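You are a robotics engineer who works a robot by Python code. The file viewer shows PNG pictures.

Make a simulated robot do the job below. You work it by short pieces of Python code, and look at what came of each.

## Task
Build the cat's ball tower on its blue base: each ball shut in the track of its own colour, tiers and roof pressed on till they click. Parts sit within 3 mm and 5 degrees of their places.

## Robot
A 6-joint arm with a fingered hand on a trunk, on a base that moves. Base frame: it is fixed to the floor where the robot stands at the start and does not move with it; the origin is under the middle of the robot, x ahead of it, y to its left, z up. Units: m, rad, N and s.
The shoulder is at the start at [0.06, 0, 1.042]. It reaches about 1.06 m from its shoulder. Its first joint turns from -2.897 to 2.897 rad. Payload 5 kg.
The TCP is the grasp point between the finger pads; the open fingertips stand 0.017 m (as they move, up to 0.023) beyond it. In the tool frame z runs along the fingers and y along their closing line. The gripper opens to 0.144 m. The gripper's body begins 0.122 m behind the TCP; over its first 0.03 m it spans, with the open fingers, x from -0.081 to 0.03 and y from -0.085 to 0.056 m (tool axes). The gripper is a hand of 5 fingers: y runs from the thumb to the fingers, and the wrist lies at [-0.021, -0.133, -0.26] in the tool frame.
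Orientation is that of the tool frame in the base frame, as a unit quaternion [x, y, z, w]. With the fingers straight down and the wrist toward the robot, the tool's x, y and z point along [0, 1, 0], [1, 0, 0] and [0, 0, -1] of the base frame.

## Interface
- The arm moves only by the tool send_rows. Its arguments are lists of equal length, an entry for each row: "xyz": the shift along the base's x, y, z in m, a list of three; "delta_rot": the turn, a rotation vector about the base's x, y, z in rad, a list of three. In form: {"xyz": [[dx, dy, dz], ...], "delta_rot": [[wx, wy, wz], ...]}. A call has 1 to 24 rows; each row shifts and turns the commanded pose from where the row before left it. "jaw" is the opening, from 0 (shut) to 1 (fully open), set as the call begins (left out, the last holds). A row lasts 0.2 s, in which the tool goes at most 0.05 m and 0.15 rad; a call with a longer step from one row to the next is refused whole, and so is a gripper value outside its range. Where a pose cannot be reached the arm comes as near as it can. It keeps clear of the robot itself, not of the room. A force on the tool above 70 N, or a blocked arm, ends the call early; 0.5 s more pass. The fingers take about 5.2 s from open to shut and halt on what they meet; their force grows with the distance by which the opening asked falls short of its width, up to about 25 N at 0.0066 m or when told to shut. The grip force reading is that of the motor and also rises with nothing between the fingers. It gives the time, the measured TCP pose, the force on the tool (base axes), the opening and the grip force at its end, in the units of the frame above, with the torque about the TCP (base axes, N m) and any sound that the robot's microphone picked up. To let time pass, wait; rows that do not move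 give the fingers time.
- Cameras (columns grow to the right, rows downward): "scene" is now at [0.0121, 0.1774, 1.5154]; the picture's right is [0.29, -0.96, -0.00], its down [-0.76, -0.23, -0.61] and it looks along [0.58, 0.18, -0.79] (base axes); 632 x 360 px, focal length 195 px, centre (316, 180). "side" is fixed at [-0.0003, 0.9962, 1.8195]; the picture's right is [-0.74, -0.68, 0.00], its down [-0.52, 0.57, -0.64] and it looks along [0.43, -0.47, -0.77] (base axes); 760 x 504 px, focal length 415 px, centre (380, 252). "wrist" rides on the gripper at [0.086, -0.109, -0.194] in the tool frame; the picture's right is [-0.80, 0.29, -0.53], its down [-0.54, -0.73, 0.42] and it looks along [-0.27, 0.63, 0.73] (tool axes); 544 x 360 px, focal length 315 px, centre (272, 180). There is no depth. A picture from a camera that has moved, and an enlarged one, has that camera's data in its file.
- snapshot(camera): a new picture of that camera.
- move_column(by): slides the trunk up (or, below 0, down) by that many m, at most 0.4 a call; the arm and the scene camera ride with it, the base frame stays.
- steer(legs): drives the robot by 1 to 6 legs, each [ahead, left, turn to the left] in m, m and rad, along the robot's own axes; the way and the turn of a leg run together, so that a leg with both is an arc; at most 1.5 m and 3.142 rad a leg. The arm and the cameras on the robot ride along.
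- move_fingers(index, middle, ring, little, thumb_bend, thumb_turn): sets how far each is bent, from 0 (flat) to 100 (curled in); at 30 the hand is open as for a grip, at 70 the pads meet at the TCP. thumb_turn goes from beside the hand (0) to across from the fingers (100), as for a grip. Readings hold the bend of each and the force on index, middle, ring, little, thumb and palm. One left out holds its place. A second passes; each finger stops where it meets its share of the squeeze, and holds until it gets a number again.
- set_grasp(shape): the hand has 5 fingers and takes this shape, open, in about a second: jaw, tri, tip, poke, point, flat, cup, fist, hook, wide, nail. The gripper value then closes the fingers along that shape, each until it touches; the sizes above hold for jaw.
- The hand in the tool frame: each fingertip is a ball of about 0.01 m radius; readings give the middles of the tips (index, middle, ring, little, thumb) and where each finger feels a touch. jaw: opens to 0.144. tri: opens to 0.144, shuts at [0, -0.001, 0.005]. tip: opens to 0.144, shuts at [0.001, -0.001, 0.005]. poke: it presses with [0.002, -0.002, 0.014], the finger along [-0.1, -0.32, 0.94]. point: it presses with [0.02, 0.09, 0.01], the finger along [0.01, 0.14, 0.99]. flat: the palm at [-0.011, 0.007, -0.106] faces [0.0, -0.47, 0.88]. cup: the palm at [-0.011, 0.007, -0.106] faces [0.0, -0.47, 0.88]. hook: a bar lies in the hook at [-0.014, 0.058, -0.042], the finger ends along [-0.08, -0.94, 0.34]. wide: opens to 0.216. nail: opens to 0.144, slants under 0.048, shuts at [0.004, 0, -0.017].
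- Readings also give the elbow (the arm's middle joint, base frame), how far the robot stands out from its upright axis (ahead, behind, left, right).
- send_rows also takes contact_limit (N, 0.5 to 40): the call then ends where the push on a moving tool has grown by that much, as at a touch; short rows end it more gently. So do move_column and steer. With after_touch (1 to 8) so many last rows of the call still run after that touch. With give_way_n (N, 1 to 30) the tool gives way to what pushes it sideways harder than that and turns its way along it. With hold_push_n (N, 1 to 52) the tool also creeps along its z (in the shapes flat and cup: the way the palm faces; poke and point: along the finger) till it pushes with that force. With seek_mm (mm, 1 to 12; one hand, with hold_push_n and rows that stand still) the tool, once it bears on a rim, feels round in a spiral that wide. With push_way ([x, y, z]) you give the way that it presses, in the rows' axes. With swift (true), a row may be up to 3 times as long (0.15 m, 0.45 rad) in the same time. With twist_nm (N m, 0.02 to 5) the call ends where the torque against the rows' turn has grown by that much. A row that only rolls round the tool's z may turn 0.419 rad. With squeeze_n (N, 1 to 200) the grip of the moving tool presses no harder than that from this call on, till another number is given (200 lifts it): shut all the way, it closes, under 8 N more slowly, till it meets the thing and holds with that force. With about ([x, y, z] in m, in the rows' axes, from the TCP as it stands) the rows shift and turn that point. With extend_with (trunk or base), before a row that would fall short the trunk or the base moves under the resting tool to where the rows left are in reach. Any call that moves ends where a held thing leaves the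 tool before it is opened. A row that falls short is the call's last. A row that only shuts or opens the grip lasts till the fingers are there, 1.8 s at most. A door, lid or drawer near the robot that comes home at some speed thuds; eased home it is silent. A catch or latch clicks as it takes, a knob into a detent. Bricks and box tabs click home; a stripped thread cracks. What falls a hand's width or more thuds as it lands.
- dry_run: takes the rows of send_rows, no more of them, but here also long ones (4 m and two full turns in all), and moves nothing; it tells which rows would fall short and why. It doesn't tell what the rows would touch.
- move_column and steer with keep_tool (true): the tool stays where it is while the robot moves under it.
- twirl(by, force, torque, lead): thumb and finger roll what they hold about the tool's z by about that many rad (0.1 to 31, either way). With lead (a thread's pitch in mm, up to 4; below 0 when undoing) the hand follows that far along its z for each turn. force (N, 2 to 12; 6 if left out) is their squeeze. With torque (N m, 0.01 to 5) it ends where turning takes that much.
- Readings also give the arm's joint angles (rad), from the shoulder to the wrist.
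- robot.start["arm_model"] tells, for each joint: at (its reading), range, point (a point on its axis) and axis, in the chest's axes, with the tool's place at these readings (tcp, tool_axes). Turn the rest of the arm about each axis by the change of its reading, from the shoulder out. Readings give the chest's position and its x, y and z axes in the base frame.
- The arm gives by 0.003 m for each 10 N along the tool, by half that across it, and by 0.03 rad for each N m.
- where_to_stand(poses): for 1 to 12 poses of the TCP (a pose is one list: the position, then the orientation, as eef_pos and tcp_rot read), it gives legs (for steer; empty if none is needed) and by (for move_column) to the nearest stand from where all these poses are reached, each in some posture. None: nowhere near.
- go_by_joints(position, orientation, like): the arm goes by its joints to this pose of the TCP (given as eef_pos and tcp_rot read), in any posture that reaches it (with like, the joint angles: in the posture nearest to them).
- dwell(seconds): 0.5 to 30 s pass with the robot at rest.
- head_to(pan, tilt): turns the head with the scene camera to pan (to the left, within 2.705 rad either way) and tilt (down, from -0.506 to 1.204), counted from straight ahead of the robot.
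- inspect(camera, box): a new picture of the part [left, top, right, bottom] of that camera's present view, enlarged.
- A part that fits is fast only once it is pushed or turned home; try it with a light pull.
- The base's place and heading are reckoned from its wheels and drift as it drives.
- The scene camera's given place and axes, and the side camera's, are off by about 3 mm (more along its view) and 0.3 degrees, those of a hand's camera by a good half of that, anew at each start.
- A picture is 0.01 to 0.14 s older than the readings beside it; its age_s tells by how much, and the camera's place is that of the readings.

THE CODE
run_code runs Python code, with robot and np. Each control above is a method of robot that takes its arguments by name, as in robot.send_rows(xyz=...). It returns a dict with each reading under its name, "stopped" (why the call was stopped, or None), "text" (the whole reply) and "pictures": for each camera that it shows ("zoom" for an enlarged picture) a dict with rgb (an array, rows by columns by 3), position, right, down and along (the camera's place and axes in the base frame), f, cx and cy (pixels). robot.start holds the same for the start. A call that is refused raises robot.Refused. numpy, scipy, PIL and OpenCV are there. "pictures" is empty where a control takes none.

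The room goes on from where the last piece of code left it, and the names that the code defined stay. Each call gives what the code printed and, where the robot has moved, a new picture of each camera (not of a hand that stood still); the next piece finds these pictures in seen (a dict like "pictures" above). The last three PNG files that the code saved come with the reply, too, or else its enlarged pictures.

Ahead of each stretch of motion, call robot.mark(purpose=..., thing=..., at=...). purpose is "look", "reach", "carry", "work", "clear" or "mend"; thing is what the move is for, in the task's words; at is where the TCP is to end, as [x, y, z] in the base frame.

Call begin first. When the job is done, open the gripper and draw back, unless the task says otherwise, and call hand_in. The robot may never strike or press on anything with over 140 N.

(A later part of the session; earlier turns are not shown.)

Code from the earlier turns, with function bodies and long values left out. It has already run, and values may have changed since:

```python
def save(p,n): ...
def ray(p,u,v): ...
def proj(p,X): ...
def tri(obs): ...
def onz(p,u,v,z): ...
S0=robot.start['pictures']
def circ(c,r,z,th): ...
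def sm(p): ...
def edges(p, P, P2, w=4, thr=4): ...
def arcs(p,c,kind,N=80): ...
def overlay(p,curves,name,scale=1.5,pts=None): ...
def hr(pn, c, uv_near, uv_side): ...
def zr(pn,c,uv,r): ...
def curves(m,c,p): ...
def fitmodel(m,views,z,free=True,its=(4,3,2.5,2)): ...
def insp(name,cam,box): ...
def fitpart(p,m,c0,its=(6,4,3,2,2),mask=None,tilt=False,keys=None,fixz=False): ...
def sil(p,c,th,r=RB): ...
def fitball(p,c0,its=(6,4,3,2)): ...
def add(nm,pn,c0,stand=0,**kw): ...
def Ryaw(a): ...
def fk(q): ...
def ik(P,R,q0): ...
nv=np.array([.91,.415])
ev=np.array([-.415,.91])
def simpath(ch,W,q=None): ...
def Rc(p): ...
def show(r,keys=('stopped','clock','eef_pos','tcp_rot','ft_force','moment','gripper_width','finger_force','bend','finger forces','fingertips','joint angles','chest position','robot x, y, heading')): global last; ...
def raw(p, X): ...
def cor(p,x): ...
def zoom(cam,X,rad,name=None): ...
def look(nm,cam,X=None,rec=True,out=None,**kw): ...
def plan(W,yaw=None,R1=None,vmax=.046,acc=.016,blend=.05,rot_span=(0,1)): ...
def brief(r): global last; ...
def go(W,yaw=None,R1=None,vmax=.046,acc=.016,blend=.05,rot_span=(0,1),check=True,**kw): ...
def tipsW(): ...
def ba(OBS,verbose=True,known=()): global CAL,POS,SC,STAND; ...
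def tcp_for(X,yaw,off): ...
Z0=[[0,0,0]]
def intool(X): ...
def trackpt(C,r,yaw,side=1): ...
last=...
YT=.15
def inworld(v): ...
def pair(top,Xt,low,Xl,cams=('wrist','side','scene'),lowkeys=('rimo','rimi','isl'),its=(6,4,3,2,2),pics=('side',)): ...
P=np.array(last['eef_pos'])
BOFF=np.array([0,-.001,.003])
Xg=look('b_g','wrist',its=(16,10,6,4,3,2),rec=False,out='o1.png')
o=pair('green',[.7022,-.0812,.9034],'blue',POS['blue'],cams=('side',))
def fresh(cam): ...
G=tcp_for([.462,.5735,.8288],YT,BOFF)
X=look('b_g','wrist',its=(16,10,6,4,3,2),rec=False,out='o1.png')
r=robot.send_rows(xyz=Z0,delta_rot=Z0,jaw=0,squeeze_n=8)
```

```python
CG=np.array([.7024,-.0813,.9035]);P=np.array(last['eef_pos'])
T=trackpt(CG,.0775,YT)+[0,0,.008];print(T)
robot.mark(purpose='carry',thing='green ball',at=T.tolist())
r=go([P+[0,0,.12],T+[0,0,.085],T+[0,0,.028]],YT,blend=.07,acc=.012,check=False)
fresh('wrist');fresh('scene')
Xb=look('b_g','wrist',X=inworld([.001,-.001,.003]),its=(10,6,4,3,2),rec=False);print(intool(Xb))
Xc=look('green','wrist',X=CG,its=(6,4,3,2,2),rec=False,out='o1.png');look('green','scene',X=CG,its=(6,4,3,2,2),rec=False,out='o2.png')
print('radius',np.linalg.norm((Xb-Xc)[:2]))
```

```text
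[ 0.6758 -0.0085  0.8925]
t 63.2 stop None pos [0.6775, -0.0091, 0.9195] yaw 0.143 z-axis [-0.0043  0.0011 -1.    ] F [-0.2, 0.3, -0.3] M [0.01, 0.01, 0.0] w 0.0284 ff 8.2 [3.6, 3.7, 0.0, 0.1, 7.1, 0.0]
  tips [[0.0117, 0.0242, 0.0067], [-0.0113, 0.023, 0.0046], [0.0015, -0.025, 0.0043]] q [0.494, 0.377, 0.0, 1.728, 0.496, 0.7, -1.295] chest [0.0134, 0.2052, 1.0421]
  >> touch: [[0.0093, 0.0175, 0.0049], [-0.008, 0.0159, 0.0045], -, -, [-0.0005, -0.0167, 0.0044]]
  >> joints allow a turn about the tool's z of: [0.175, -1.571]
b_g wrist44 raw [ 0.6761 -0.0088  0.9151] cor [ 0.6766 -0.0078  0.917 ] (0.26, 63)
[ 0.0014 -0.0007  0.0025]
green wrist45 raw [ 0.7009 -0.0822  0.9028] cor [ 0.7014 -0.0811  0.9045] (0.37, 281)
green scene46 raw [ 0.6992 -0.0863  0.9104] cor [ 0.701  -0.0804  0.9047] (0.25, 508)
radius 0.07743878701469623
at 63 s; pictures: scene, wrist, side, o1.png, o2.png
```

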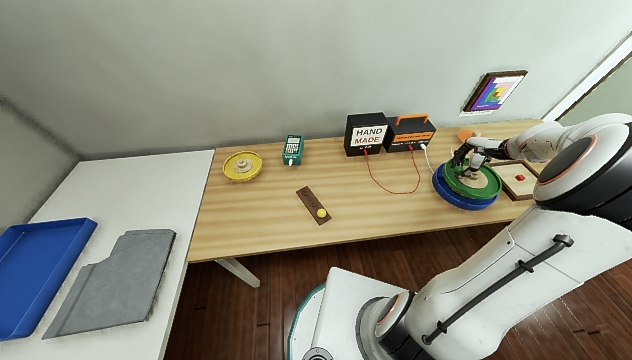

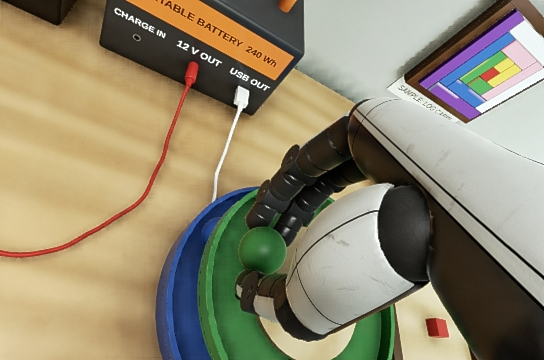

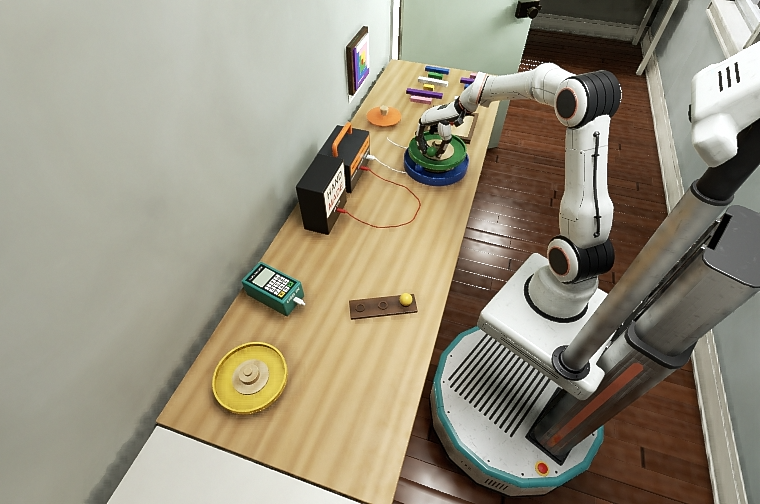

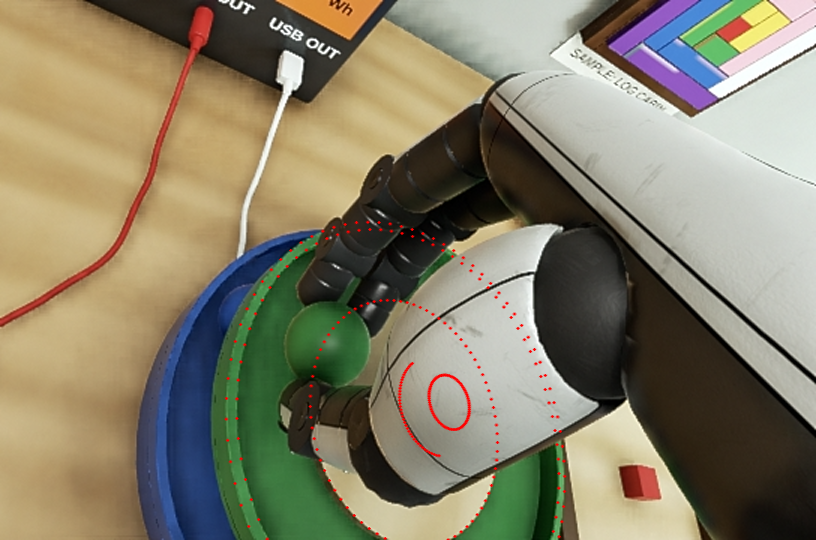

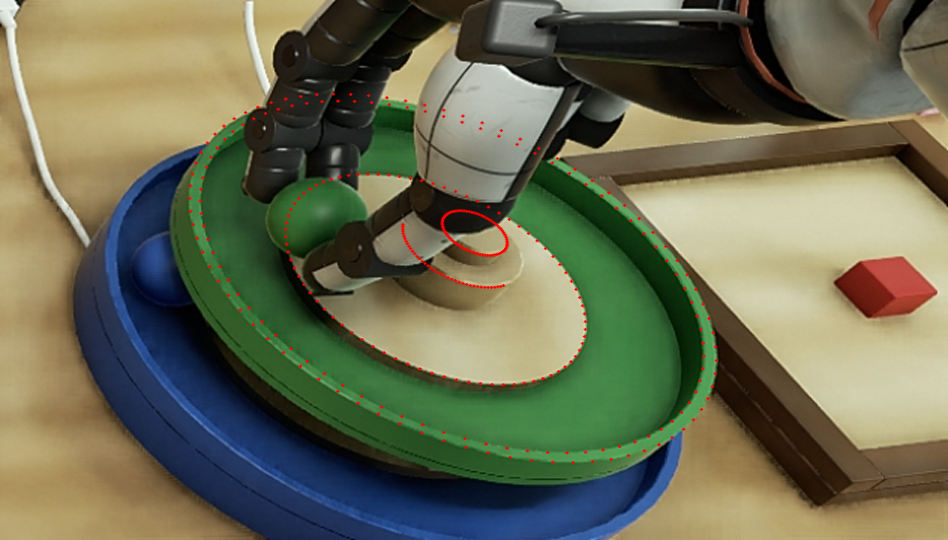

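```python
P=np.array(last['eef_pos']);T=np.array([P[0],P[1]+.0003,.8928])
robot.mark(purpose='carry',thing='green ball',at=T.tolist())
r=go([T],YT,acc=.006,check=False,contact_limit=3)
assert last['eef_pos'][2]<.897
robot.mark(purpose='clear',thing='green ball',at=(T+[0,0,.035]).tolist())
r=robot.send_rows(xyz=Z0,delta_rot=Z0,jaw=.28);brief(r)
r=go([T+[0,0,.035]],YT,acc=.012,check=False)
for uv in [(328,235),(304,228),(352,191),(368,160),(288,317),(303,297),(247,293)]:
    X=onz(S0['side'],*uv,.797);print(uv,X,'n',X[:2]@nv,'e',X[:2]@ev)
fresh('side');Y=look('yellow','side',rec=False)
```

```text
t 64.8 stop None pos [0.6766, -0.0074, 0.8939] yaw 0.15 z-axis [ 0.0011  0.0043 -1.    ] F [0.0, -0.2, 0.1] M [0.01, -0.02, -0.03] w 0.0282 ff 8.1 [3.8, 3.4, 0.0, 0.1, 7.4, 0.1]
  tips [[0.0129, 0.0224, 0.0051], [-0.0113, 0.023, 0.0046], [-0.0005, -0.0261, 0.0039]] q [0.497, 0.407, 0.0, 1.756, 0.583, 0.656, -1.375] chest [0.0135, 0.2051, 1.0421]
  >> touch: [[0.009, 0.016, 0.0034], [-0.0073, 0.0167, 0.0042], -, -, [-0.0011, -0.0171, 0.004]]
  >> joints allow a turn about the tool's z of: [0.175, -1.571]
t 66.3 stop None pos [0.6764, -0.007, 0.8937] yaw 0.15 z-axis [ 0.0039  0.0045 -1.    ] F [0.4, 0.1, -0.2] M [-0.05, 0.04, -0.01] w 0.0404 ff 0.0 [0.1, 0.0, 0.0, 0.0, 0.1, 0.0]
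  tips [[0.0116, 0.0292, 0.0061], [-0.0124, 0.0295, 0.0058], [-0.0001, -0.0318, 0.0034]] q [0.497, 0.407, 0.0, 1.758, 0.585, 0.656, -1.377] chest [0.0135, 0.2051, 1.0421]
  >> mean force: [0.06, -0.03, 0.07]
  >> joints allow a turn about the tool's z of: [0.175, -1.571]
t 67.4 stop None pos [0.6774, -0.0089, 0.93] yaw 0.151 z-axis [-0.0037 -0.0074 -1.    ] F [-0.2, 0.3, 0.3] M [-0.04, 0.01, -0.03] w 0.0404 ff 0.2 [0.0, 0.0, 0.0, 0.0, 0.1, 0.0]
  tips [[0.0116, 0.0292, 0.0061], [-0.0124, 0.0295, 0.0058], [-0.0001, -0.0318, 0.0034]] q [0.492, 0.365, 0.0, 1.719, 0.468, 0.721, -1.286] chest [0.0134, 0.2051, 1.0421]
  >> joints allow a turn about the tool's z of: [0.349, -1.571]
(328, 235) [0.7485 0.4371 0.797 ] n 0.8625600165218755 e 0.08716519221822037
(304, 228) [0.8311 0.4702 0.797 ] n 0.95146108811935 e 0.08300309749943001
(352, 191) [0.8427 0.2312 0.797 ] n 0.8627662948239495 e -0.13932878306935462
(368, 160) [0.9238 0.0619 0.797 ] n 0.8663248380302436 e -0.3270248706505948
(288, 317) [0.6022 0.7265 0.797 ] n 0.8495316619408072 e 0.41121304258972335
(303, 297) [0.6225 0.6535 0.797 ] n 0.8377113847384745 e 0.33635477859177826
(247, 293) [0.7552 0.7565 0.797 ] n 1.0011448623054295 e 0.375004289238692
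yellow side47 raw [0.5197 0.9062 0.8578] cor [0.5161 0.9052 0.8521] (0.25, 717)
at 67 s; pictures: scene, wrist, side, 130_zoom.png
```

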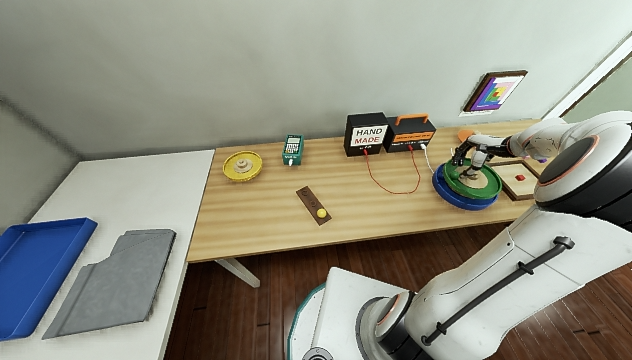

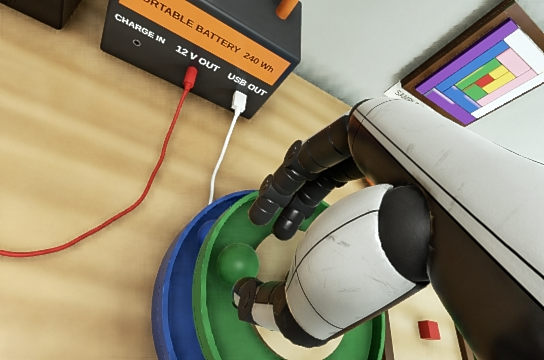

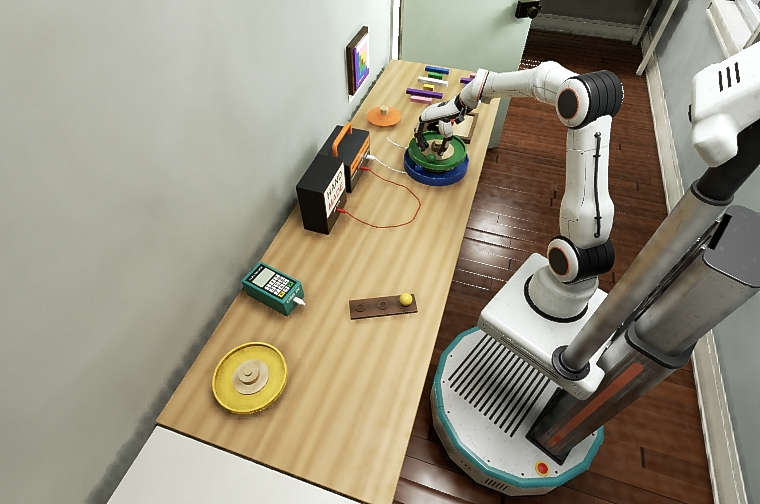

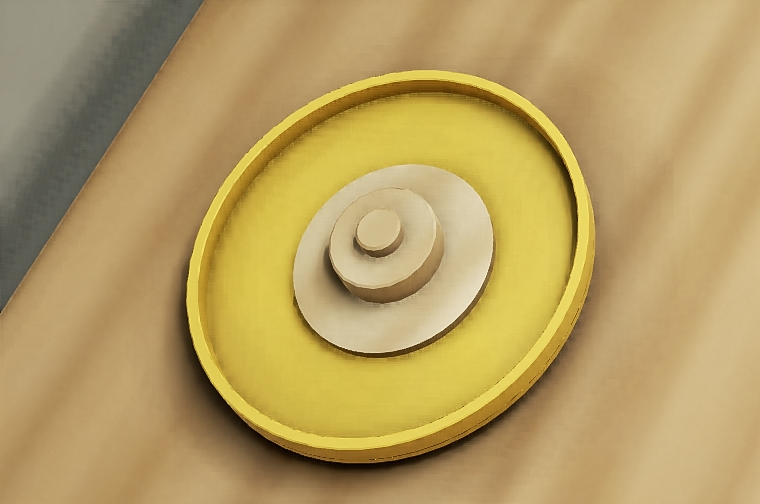

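```python
P=np.array(last['eef_pos']);YY=.75;HOFF=np.array([-.0005,-.001,-.0078])
G=tcp_for(POS['yellow'],YY,HOFF);print(G)
robot.mark(purpose='reach',thing='yellow tier',at=G.tolist())
r=go([P+[-.01,.04,.04],[.53,.5,.97],G+[0,-.005,.115],G+[0,0,.05]],YY,blend=.1,vmax=.048,jaw=.5)
fresh('wrist');Y=look('yellow','wrist',its=(8,6,4,3,2,2),rec=False,out='o1.png');print(intool(Y))
```

```text
[0.5166 0.9061 0.8442]
23 rows; dry: every row is in reach
fingertips at the last pose, as now bent (base frame): [[0.53, 0.935, 0.886], [0.546, 0.918, 0.886], [0.533, 0.874, 0.97], [0.542, 0.861, 0.98], [0.493, 0.884, 0.888]]
t 73.0 stop None pos [0.5145, 0.9082, 0.8905] yaw 0.752 z-axis [-0.001   0.0026 -1.    ] F [0.4, 0.1, -0.2] M [0.01, -0.01, 0.01] w 0.0693 ff 0.0 [0.0, 0.0, 0.0, 0.0, 0.0, 0.1]
  tips [[0.0116, 0.0464, 0.0056], [-0.0119, 0.0467, 0.0069], [-0.0001, -0.0466, 0.0037]] q [-1.021, 0.852, 0.0, 1.04, -0.464, 0.74, 0.255] chest [0.0139, 0.2078, 1.0421]
  >> joints allow a turn about the tool's z of: [0.698, -1.047]
yellow wrist48 raw [0.5179 0.9028 0.8499] cor [0.5177 0.9041 0.8518] (0.25, 544)
[-0.0053 -0.0005  0.0387]
at 73 s; pictures: scene, wrist, side, o1.png
```

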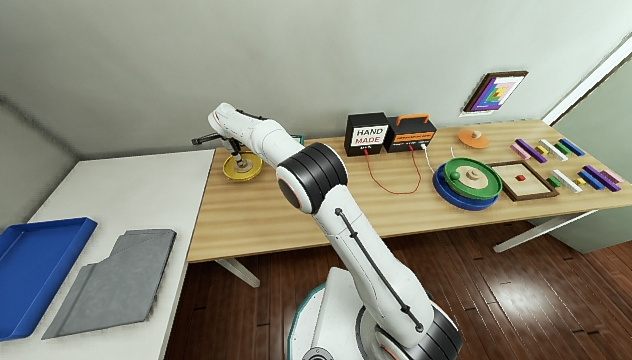

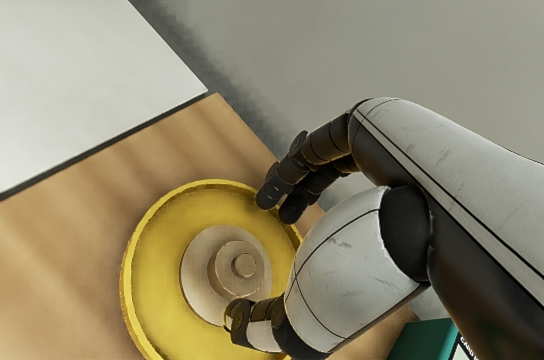

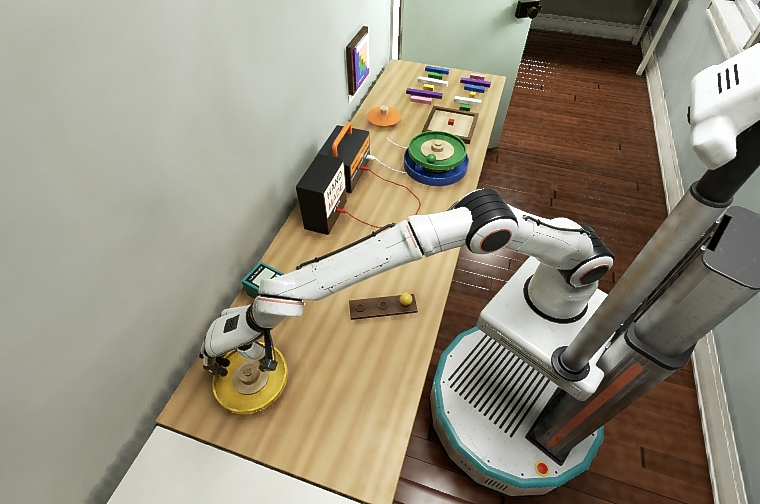

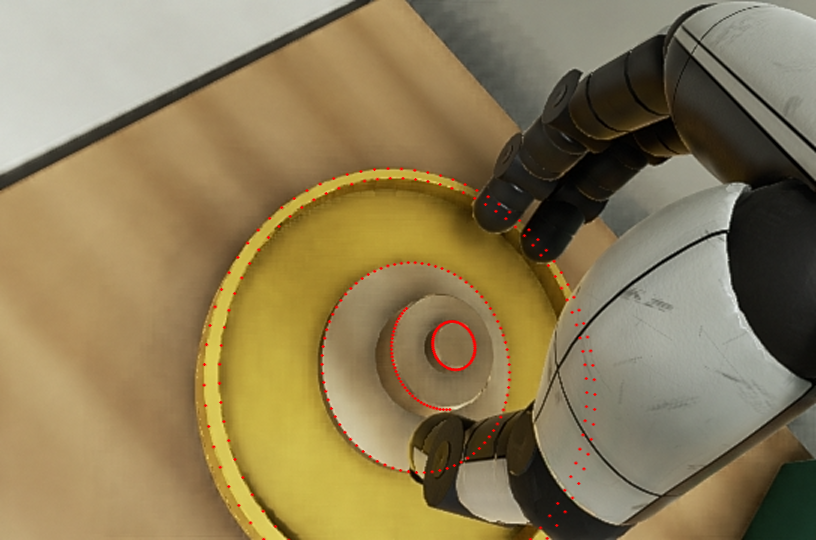

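```python
G=tcp_for([.5168,.9048,.852],YY,HOFF)
robot.mark(purpose='reach',thing='yellow tier',at=G.tolist())
r=go([G],YY,acc=.007,check=False)
fresh('wrist');Y=look('yellow','wrist',its=(8,6,4,3,2,2),rec=False,out='o1.png',tilt=True);e=intool(Y)-HOFF;print(e)
assert np.linalg.norm(e)<.005
dd=Ryaw(YY).apply(e)*(.7 if np.linalg.norm(e)>.0015 else 0)
r=robot.send_rows(xyz=[dd.tolist()]+Z0*6,delta_rot=Z0*7,jaw=0,squeeze_n=20);brief(r)
fresh('wrist');Y=look('yellow','wrist',its=(8,6,4,3,2,2),rec=False,out='o1.png',tilt=True);YOFF=intool(Y);print(YOFF)
```

```text
t 74.5 stop None pos [0.5189, 0.9038, 0.8461] yaw 0.752 z-axis [-0.001   0.0026 -1.    ] F [0.6, 0.0, 0.5] M [0.01, 0.0, -0.02] w 0.0693 ff 0.1 [0.0, 0.0, 0.0, 0.0, 0.0, 0.1]
  tips [[0.0116, 0.0464, 0.0056], [-0.0119, 0.0467, 0.0069], [-0.0001, -0.0466, 0.0037]] q [-1.012, 0.892, 0.0, 1.086, -0.464, 0.644, 0.309] chest [0.014, 0.2079, 1.0422]
  >> joints allow a turn about the tool's z of: [0.873, -1.047]
yellow wrist49 raw [ 0.5161  0.9015  0.8508 -0.0054  0.0084] cor [0.5159 0.9026 0.8527] (0.26, 527)
[ 0.0017 -0.002   0.0012]
t 76.4 stop None pos [0.518, 0.9036, 0.8437] yaw 0.752 z-axis [-0.001   0.0026 -1.    ] F [0.1, 0.0, 0.0] M [0.03, 0.0, -0.01] w 0.0403 ff 20.4 [8.6, 8.6, 0.0, 0.1, 18.8, 0.0]
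  tips [[0.0125, 0.0291, 0.005], [-0.0127, 0.0292, 0.0061], [0.0, -0.0293, 0.0035]] q [-1.014, 0.888, 0.0, 1.093, -0.468, 0.637, 0.318] chest [0.014, 0.2079, 1.0421]
  >> mean force: [0.16, 0.16, 0.21]
  >> touch: [[0.0102, 0.0243, 0.0051], [-0.0104, 0.023, 0.0053], -, -, [0.0005, -0.0216, 0.0044]]
  >> joints allow a turn about the tool's z of: [0.873, -1.047]
yellow wrist50 raw [ 0.5174  0.9029  0.8504 -0.0108  0.0088] cor [0.5172 0.9039 0.8523] (0.25, 509)
[ 0.0008 -0.0003 -0.0086]
at 76 s; pictures: scene, wrist, side, o1.png
```

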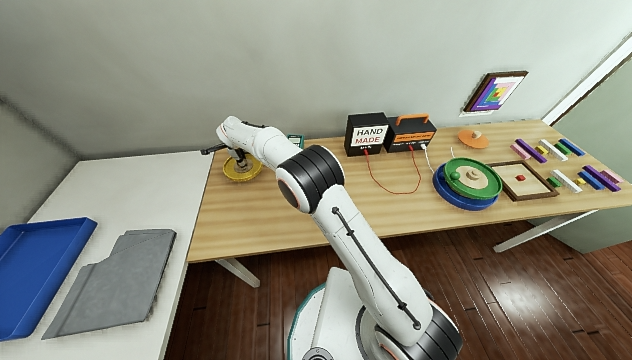

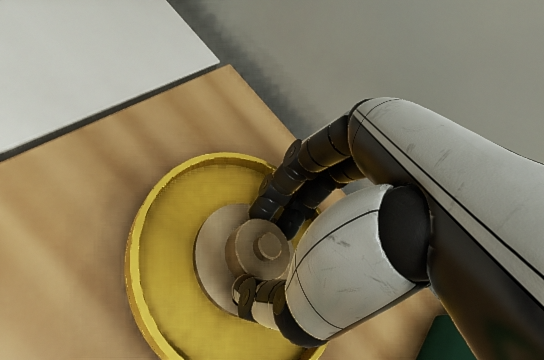

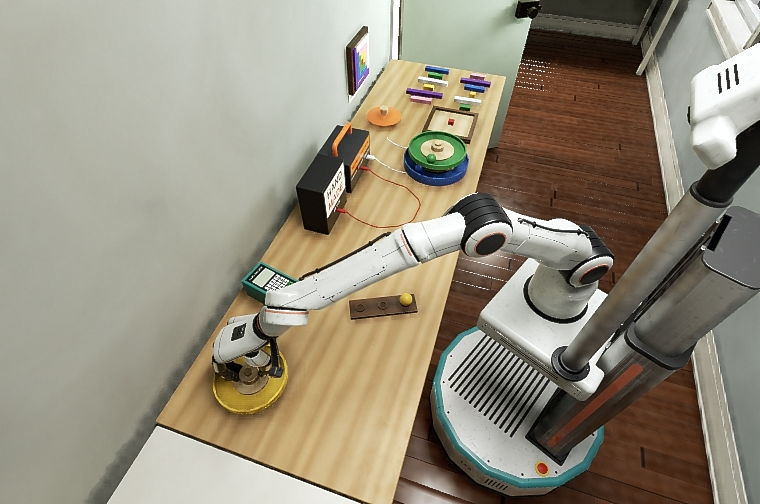

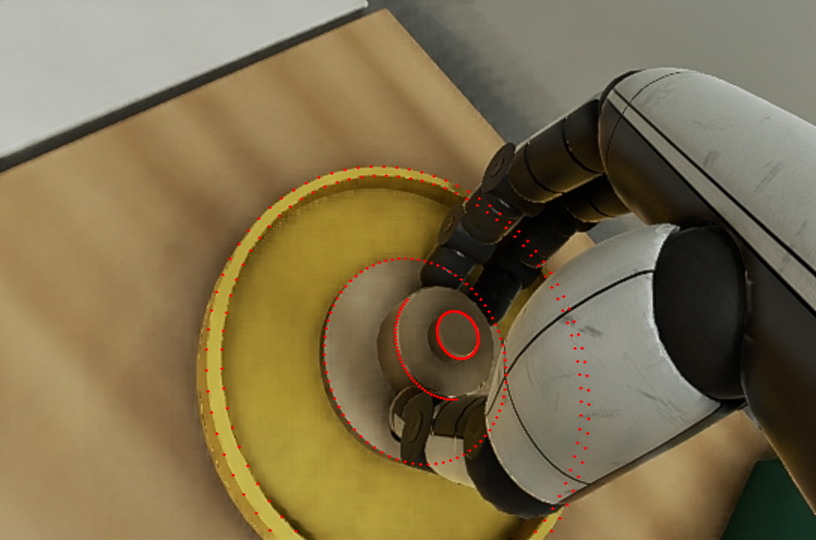

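```python
P=np.array(last['eef_pos'])
T=tcp_for(CG+[0,0,.0446],YT,[0,-.001,-.0086]);print(T)
W=[P+[0,-.005,.10],[.53,.5,.985],T+[0,0,.07],T+[0,0,.024]];kw=dict(blend=.13,acc=.016,vmax=.0497,rot_span=(.04,.96))
d,w=plan(W,YT,**kw);print(len(d),np.linalg.norm(d,axis=1).sum());print(P+np.cumsum(d,0))
t=robot.dry_run(xyz=d[:24].tolist(),delta_rot=w[:24].tolist())['text'];print(t)
if len(d)<=24 and t.startswith('every'):
    robot.mark(purpose='carry',thing='yellow tier',at=T.tolist())
    r=go(W,YT,check=False,**kw)
```

```text
[ 0.7034 -0.0812  0.9395]
25 1.1056197001069332
[[ 0.518   0.9028  0.8593]
 [ 0.518   0.9013  0.8906]
 [ 0.5187  0.8774  0.9285]
 [ 0.52    0.8325  0.9465]
 [ 0.5214  0.7847  0.9552]
 [ 0.5229  0.7363  0.9605]
 [ 0.5243  0.688   0.9655]
 [ 0.5258  0.6396  0.9705]
 [ 0.528   0.5913  0.9754]
 [ 0.5325  0.543   0.9797]
 [ 0.5394  0.495   0.9834]
 [ 0.5486  0.4474  0.9866]
 [ 0.5601  0.4002  0.9891]
 [ 0.5737  0.3536  0.9912]
 [ 0.5876  0.307   0.9931]
 [ 0.6015  0.2604  0.9951]
 [ 0.6154  0.2138  0.9971]
 [ 0.6293  0.1673  0.999 ]
 [ 0.6432  0.1207  1.001 ]
 [ 0.6571  0.0741  1.003 ]
 [ 0.671   0.0276  1.0048]
 [ 0.6849 -0.019   1.0048]
 [ 0.6982 -0.0637  0.9997]
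 [ 0.7034 -0.0812  0.9792]
 [ 0.7034 -0.0812  0.9635]]
every row is in reach
fingertips at the last pose, as now bent (base frame): [[0.73, -0.065, 0.976], [0.733, -0.09, 0.976], [0.698, -0.117, 1.065], [0.699, -0.133, 1.074], [0.673, -0.086, 0.977]]
at 76 s; pictures: scene, wrist, side
```

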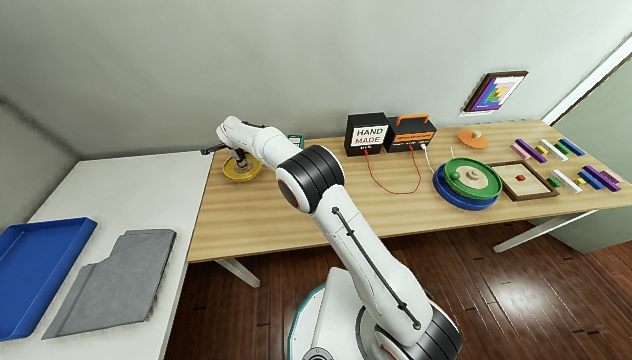

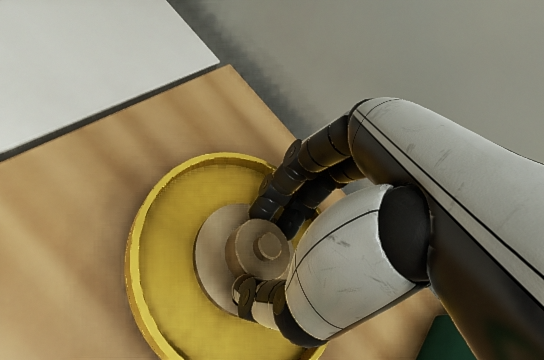

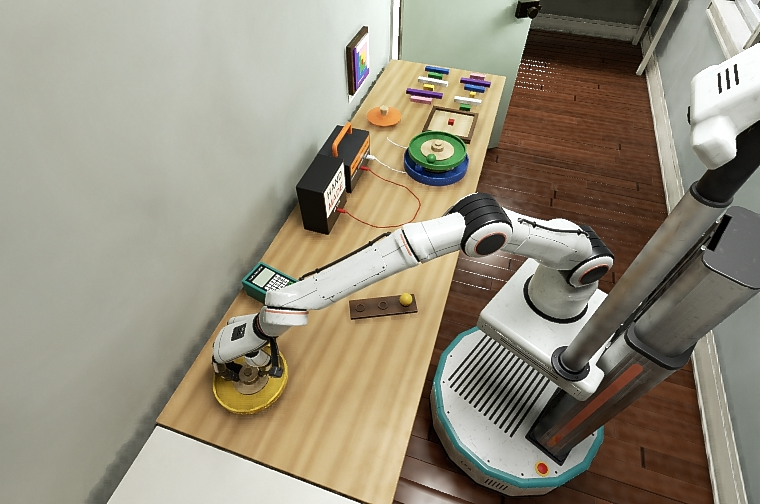

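```python
W=[P+[0,-.005,.10],[.535,.5,.985],T+[0,0,.055],T+[0,0,.026]]
d,w=plan(W,YT,**kw);print(len(d));assert len(d)<=24
robot.mark(purpose='carry',thing='yellow tier',at=T.tolist())
r=go(W,YT,check=False,**kw)
for c in ('wrist','side','scene'):fresh(c)
o=pair('yellow',inworld(YOFF),'green',CG,pics=('side','wrist'));print(intool(o['wrist'][0]))
```

```text
25
Traceback (most recent call last):
  File "code49", line 3, in <module>
    d,w=plan(W,YT,**kw);print(len(d));assert len(d)<=24
                                             ^^^^^^^^^^
AssertionError
at 76 s; pictures: none, as the robot has not moved
```

```python
kw['acc']=.018
d,w=plan(W,YT,**kw);print(len(d));assert len(d)<=24
robot.mark(purpose='carry',thing='yellow tier',at=T.tolist())
r=go(W,YT,check=False,**kw)
for c in ('wrist','side','scene'):fresh(c)
o=pair('yellow',inworld(YOFF),'green',CG,pics=('side','wrist'));print(intool(o['wrist'][0]))
```

```text
24
t 81.7 stop None pos [0.7022, -0.0801, 0.9678] yaw 0.149 z-axis [-0.0085 -0.0006 -1.    ] F [0.0, 0.2, -1.4] M [-0.05, -0.02, 0.0] w 0.0386 ff 20.1 [9.0, 9.0, 0.1, 0.1, 18.4, 0.1]
  tips [[0.0125, 0.0291, 0.006], [-0.0127, 0.0292, 0.0061], [0.0, -0.0293, 0.0035]] q [0.579, 0.485, 0.0, 1.442, 0.34, 0.927, -1.293] chest [0.0131, 0.2047, 1.0416]
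  >> touch: [[0.0101, 0.0228, 0.0059], [-0.0104, 0.0214, 0.0051], -, -, [0.0003, -0.0222, 0.0044]]
  >> joints allow a turn about the tool's z of: [0.524, -1.047]
wrist top [ 0.7024 -0.08    0.9751] (0.24, 511) tilt [-0.0004  0.0145] low [ 0.7028 -0.0817  0.9035] (0.26, 68)
side top [ 0.7017 -0.077   0.9754] (0.28, 588) tilt [-0.0037  0.0157] low [ 0.7025 -0.0811  0.9035] (0.26, 278)
scene top [ 0.7016 -0.0785  0.9746] (0.26, 609) tilt [-0.0025  0.014 ] low [ 0.7018 -0.0811  0.9035] (0.25, 261)
[ 0.0001  0.0001 -0.0073]
at 82 s; pictures: scene, wrist, side, o_wrist.png, o_side.png
```

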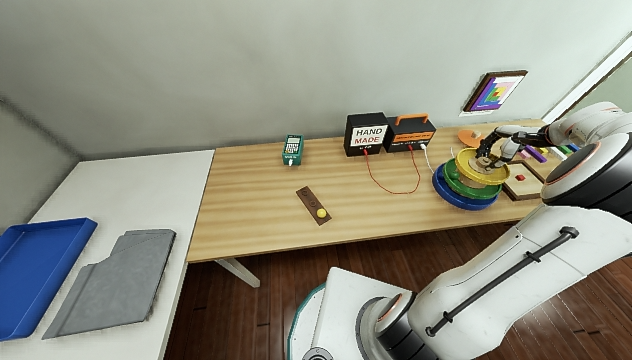

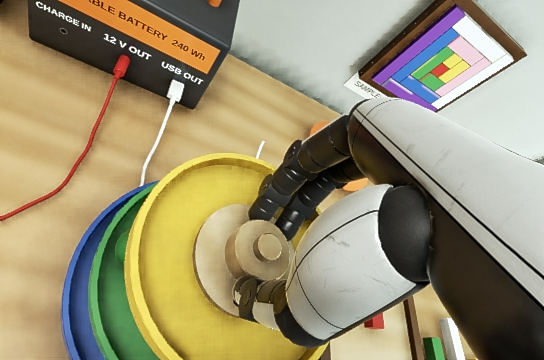

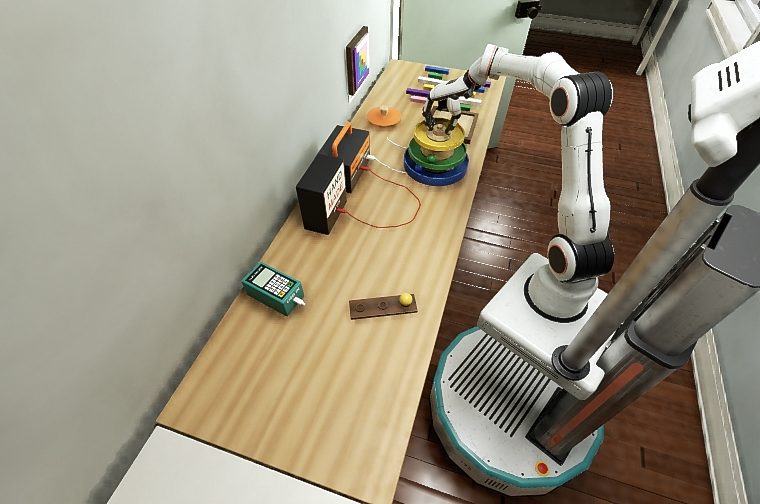

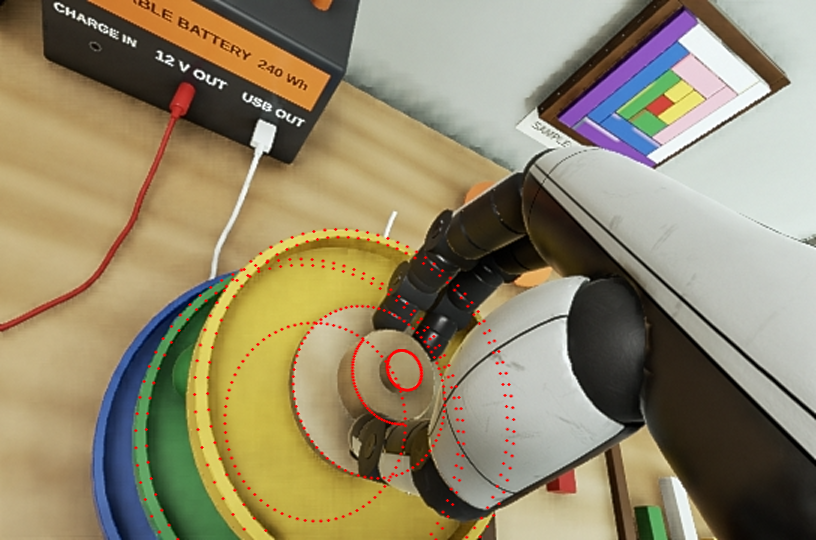

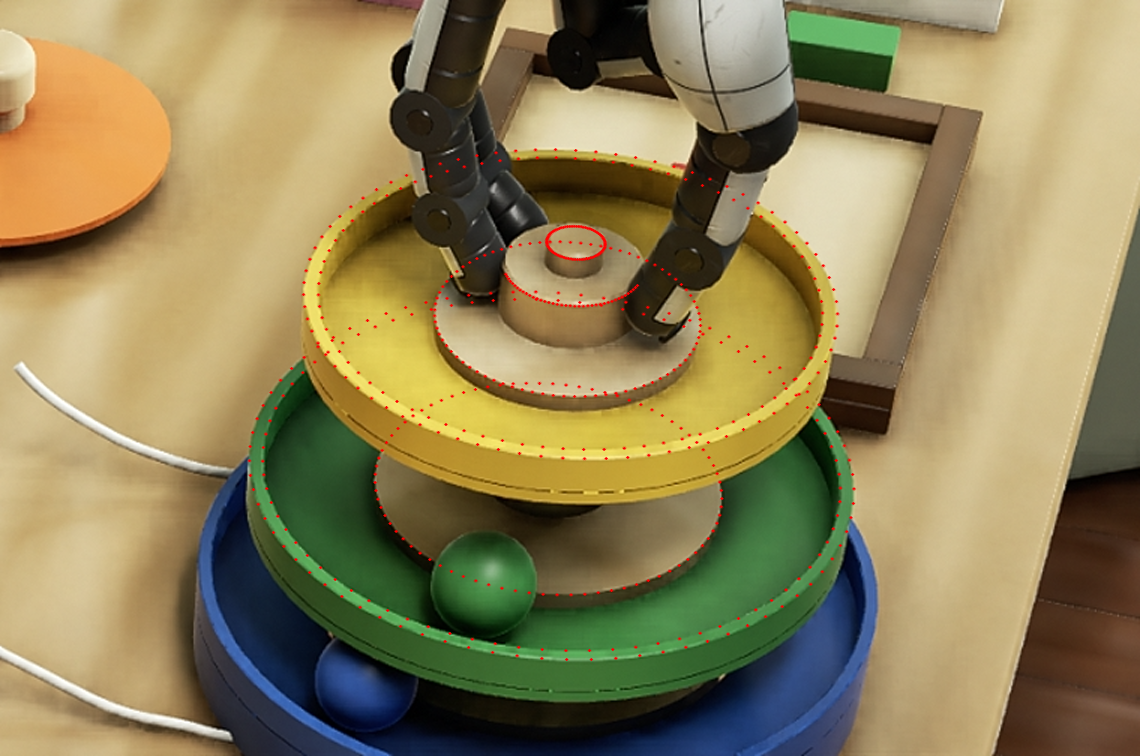

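```python
robot.mark(purpose='work',thing='yellow tier',at=[.7028,-.083,.940])
d=[[.0003,-.0016,-.004],[.0003,-.0013,-.005],[0,0,-.005],[0,0,-.003]]+[[0,0,-.002]]*8+Z0*2
w=[[.0015,-.0055,0]]*2+Z0*12
r=robot.send_rows(xyz=d,delta_rot=w,contact_limit=18);brief(r)
for c in ('wrist','side','scene'):fresh(c)
o=pair('yellow',inworld([0,0,-.008]),'green',CG);print(intool(o['wrist'][0]))
```

```text
t 84.6 stop stopped in row 12: the force on the tool changed by as much as was asked; the commanded pose now lies on the row's line, as far along as the tool got pos [0.7048, -0.0879, 0.9494] yaw 0.143 z-axis [ 0.0145 -0.0046 -0.9999] F [1.3, -0.4, 2.7] M [0.01, 0.0, -0.01] w 0.041 ff 20.3 [8.5, 10.3, 0.0, 0.0, 18.3, 0.0]
  tips [[0.0128, 0.03, 0.0049], [-0.0127, 0.0292, 0.0061], [0.0, -0.0293, 0.0035]] q [0.588, 0.506, 0.0, 1.463, 0.401, 0.874, -1.339] chest [0.013, 0.2047, 1.0414]
  >> touch: [[0.01, 0.0232, 0.006], [-0.0104, 0.0227, 0.0051], -, -, [0.0003, -0.0225, 0.0037]]
  >> joints allow a turn about the tool's z of: [0.349, -1.047]
  >> stopped in row 12: the force on the tool changed by as much as was asked; the commanded pose now lies on the row's line, as far along as the tool got
wrist top [ 0.7065 -0.0858  0.9582] (0.25, 516) tilt [0.0251 0.0185] low [ 0.7032 -0.0805  0.9035] (0.25, 80)
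side top [ 0.7046 -0.0838  0.9592] (0.46, 593) tilt [0.0217 0.0193] low [ 0.7023 -0.081   0.9035] (0.26, 261)
scene top [ 0.7049 -0.0858  0.9579] (0.26, 584) tilt [0.0247 0.0184] low [ 0.7018 -0.0811  0.9035] (0.26, 241)
[ 0.0017  0.0021 -0.0088]
at 85 s; pictures: scene, wrist, side, o_side.png
```

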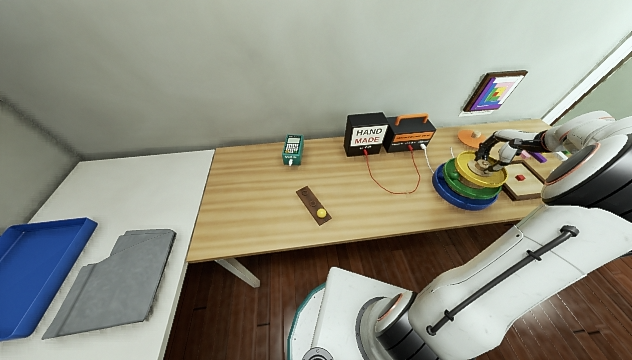

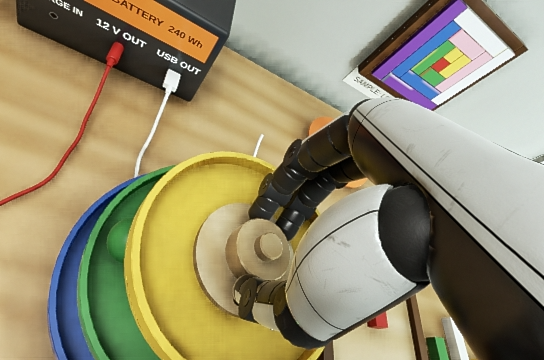

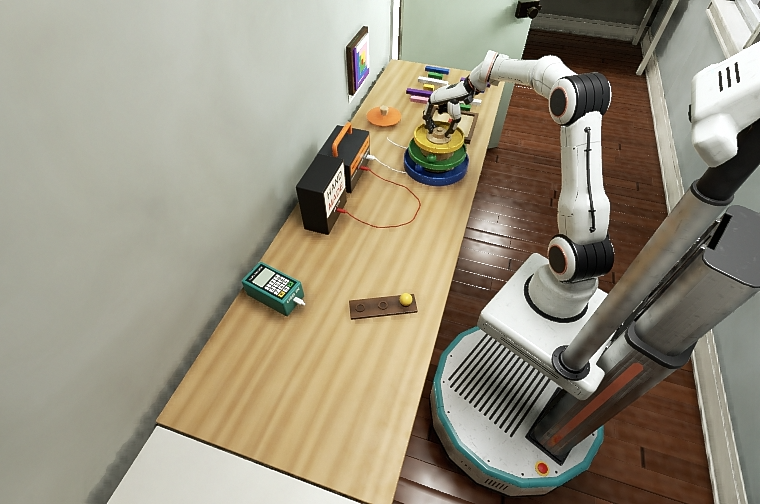

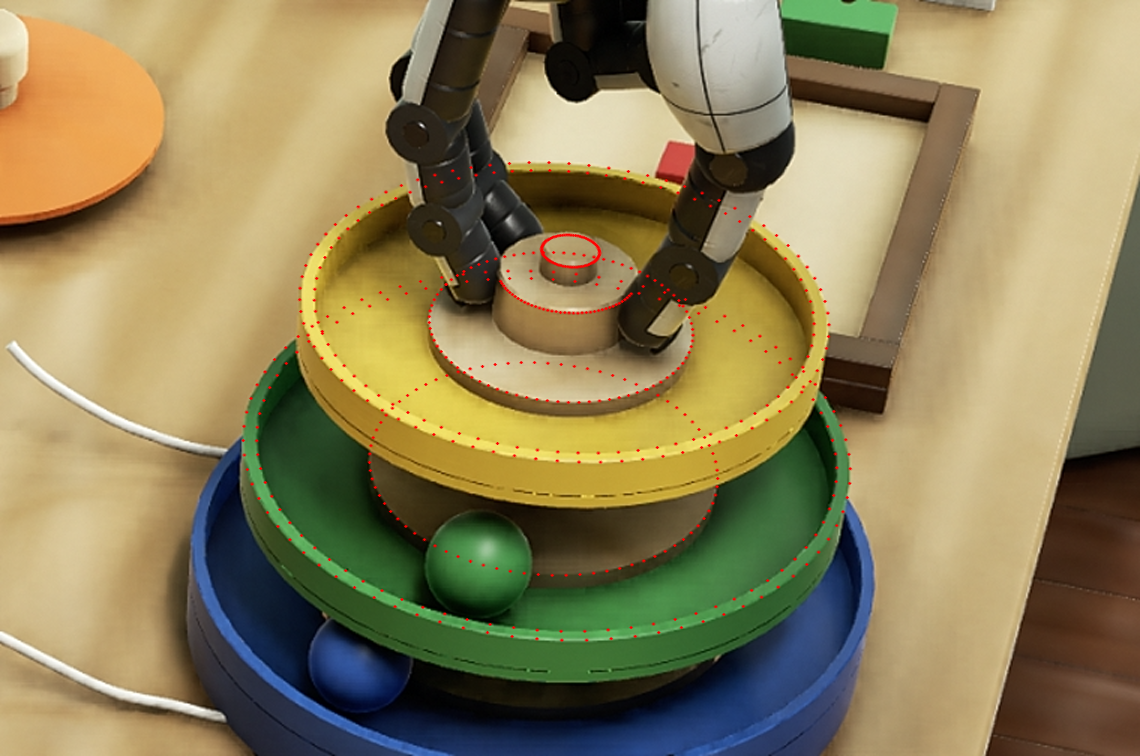

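```python
robot.mark(purpose='mend',thing='yellow tier',at=[.7023,-.0843,.952])
r=robot.send_rows(xyz=[[0,0,.003],[-.0011,.0016,.001],[-.0011,.0016,0]]+Z0*2,delta_rot=[[0,0,0],[-.009,-.006,0],[-.009,-.006,0]]+Z0*2);brief(r)
```

```text
t 86.2 stop None pos [0.7017, -0.0815, 0.9521] yaw 0.144 z-axis [ 0.0242 -0.0209 -0.9995] F [0.2, 0.2, -1.9] M [0.02, 0.02, -0.04] w 0.0403 ff 20.4 [8.2, 9.4, 0.1, 0.0, 18.3, 0.0]
  tips [[0.0128, 0.03, 0.0049], [-0.0127, 0.0292, 0.0061], [0.0, -0.0293, 0.0035]] q [0.583, 0.476, 0.0, 1.506, 0.422, 0.841, -1.347] chest [0.0131, 0.2047, 1.0415]
  >> mean force: [0.01, 0.34, -1.78]
  >> touch: [[0.0101, 0.0231, 0.0051], [-0.0095, 0.022, 0.0049], -, -, [0.0, -0.023, 0.0038]]
  >> joints allow a turn about the tool's z of: [0.349, -1.222]
at 86 s; pictures: scene, wrist, side
```

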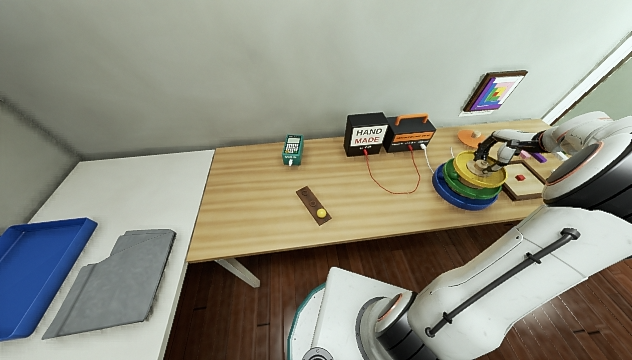

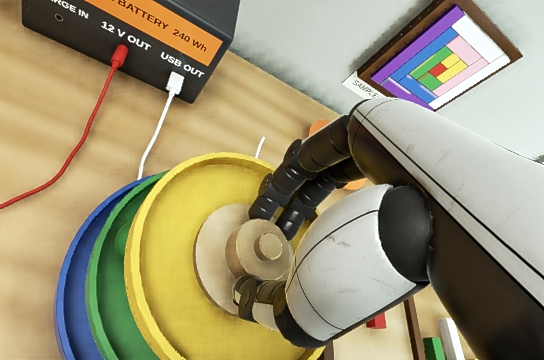

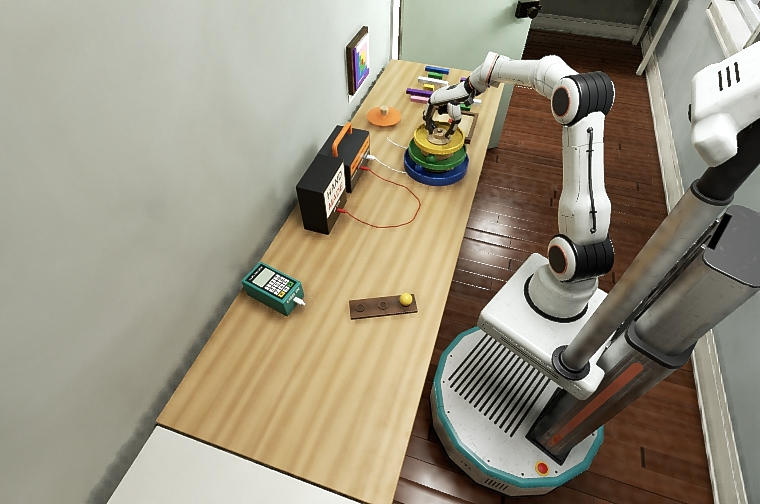

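```python
o=pair('yellow',inworld([0.001,0.001,-.008]),'green',CG,pics=());print(intool(o['wrist'][0]))
```

```text
wrist top [ 0.702  -0.0807  0.9606] (0.25, 508) tilt [0.0025 0.0075] low [ 0.703  -0.0812  0.9035] (0.25, 71)
side top [ 0.7009 -0.0787  0.9607] (0.47, 601) tilt [-0.0002  0.007 ] low [ 0.7025 -0.0811  0.9035] (0.26, 252)
scene top [ 0.7004 -0.0796  0.9602] (0.25, 593) tilt [0.0015 0.0077] low [ 0.7019 -0.0811  0.9035] (0.26, 236)
[ 0.0006  0.0005 -0.0085]
at 86 s; pictures: 164_zoom.png, 165_zoom.png, 166_zoom.png
```

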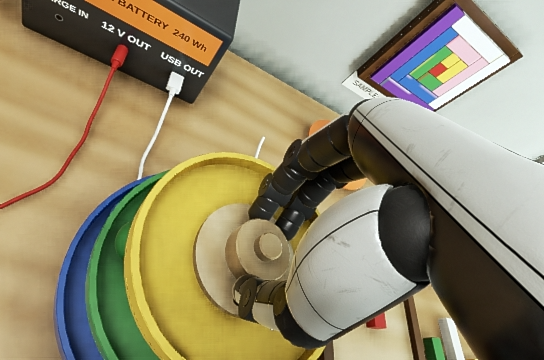

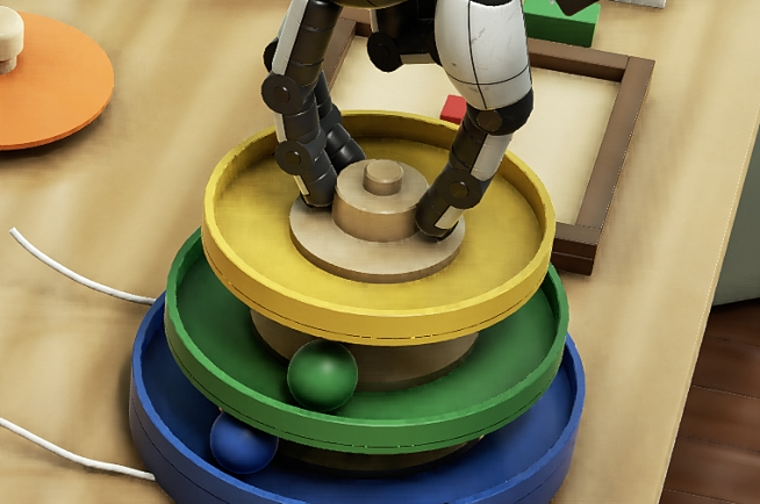

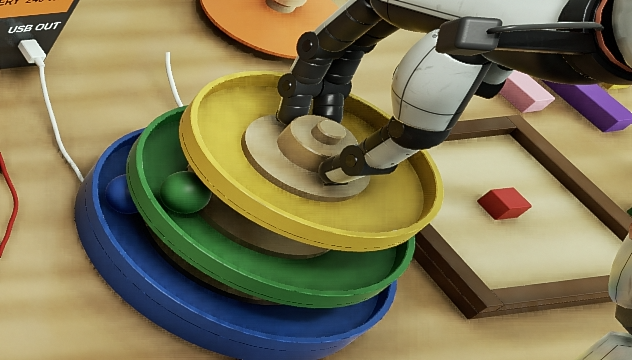

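```python
robot.mark(purpose='work',thing='yellow tier',at=[.7029,-.082,.940])
d=[[.0012,-.0005,-.001]]+[[0,0,-.002]]*7+Z0*2
r=robot.send_rows(xyz=d,delta_rot=Z0*10,contact_limit=6);brief(r)
```

```text
t 88.3 stop stopped in row 8: the force on the tool changed by as much as was asked; the commanded pose now lies on the row's line, as far along as the tool got pos [0.7013, -0.0814, 0.9412] yaw 0.144 z-axis [ 0.0242 -0.0209 -0.9995] F [0.1, -1.5, -2.4] M [0.0, 0.02, -0.01] w 0.0397 ff 19.9 [8.8, 10.1, 0.0, 0.0, 18.1, 0.1]
  tips [[0.0122, 0.0299, 0.0052], [-0.0127, 0.0292, 0.0061], [-0.0005, -0.0301, 0.0044]] q [0.581, 0.487, 0.0, 1.517, 0.442, 0.82, -1.358] chest [0.0132, 0.2046, 1.0415]
  >> touch: [[0.009, 0.0237, 0.0054], [-0.0104, 0.0219, 0.0049], -, -, [-0.0014, -0.0218, 0.0043]]
  >> joints allow a turn about the tool's z of: [0.349, -1.222]
  >> heard: snap
  >> stopped in row 8: the force on the tool changed by as much as was asked; the commanded pose now lies on the row's line, as far along as the tool got
at 88 s; pictures: scene, wrist, side
```

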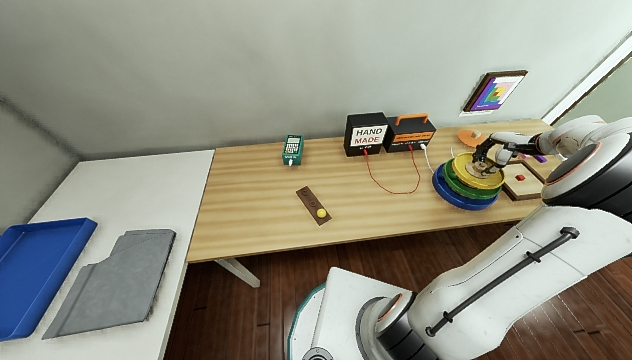

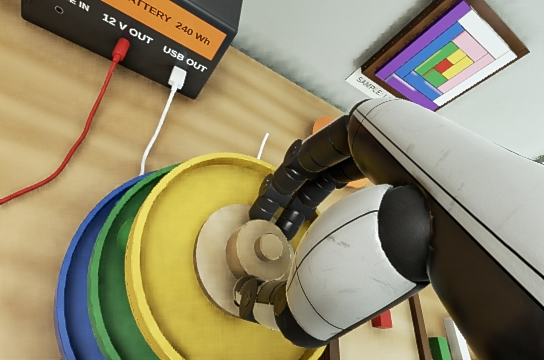

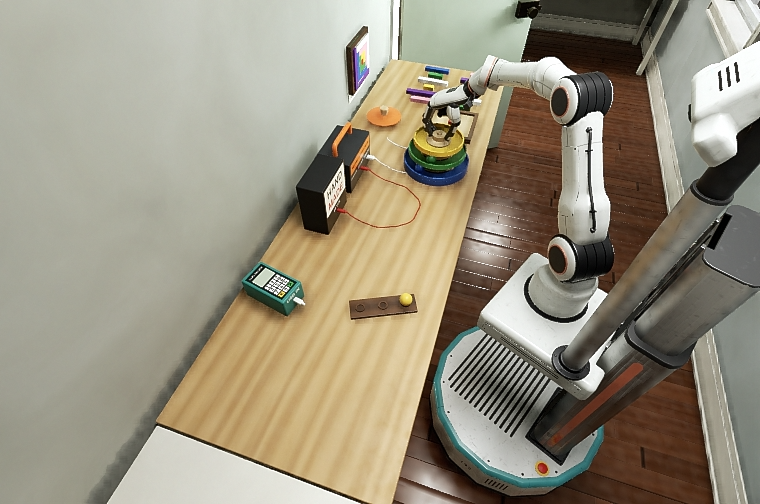

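```python
o=pair('yellow',inworld([0.0005,0.0005,-.0085]),'green',CG);print(intool(o['wrist'][0]))
```

```text
wrist top [ 0.7014 -0.0827  0.9501] (0.25, 516) tilt [0.0017 0.0028] low [ 0.7019 -0.0827  0.9035] (0.25, 77)
side top [ 0.7007 -0.0781  0.9511] (0.26, 618) tilt [0.0006 0.0026] low [ 0.7025 -0.0811  0.9035] (0.5, 234)
scene top [ 0.7012 -0.0805  0.9492] (0.25, 580) tilt [0.0019 0.0037] low [ 0.7017 -0.0811  0.9035] (0.26, 226)
[-0.0015  0.0001 -0.0088]
at 88 s; pictures: o_side.png
```

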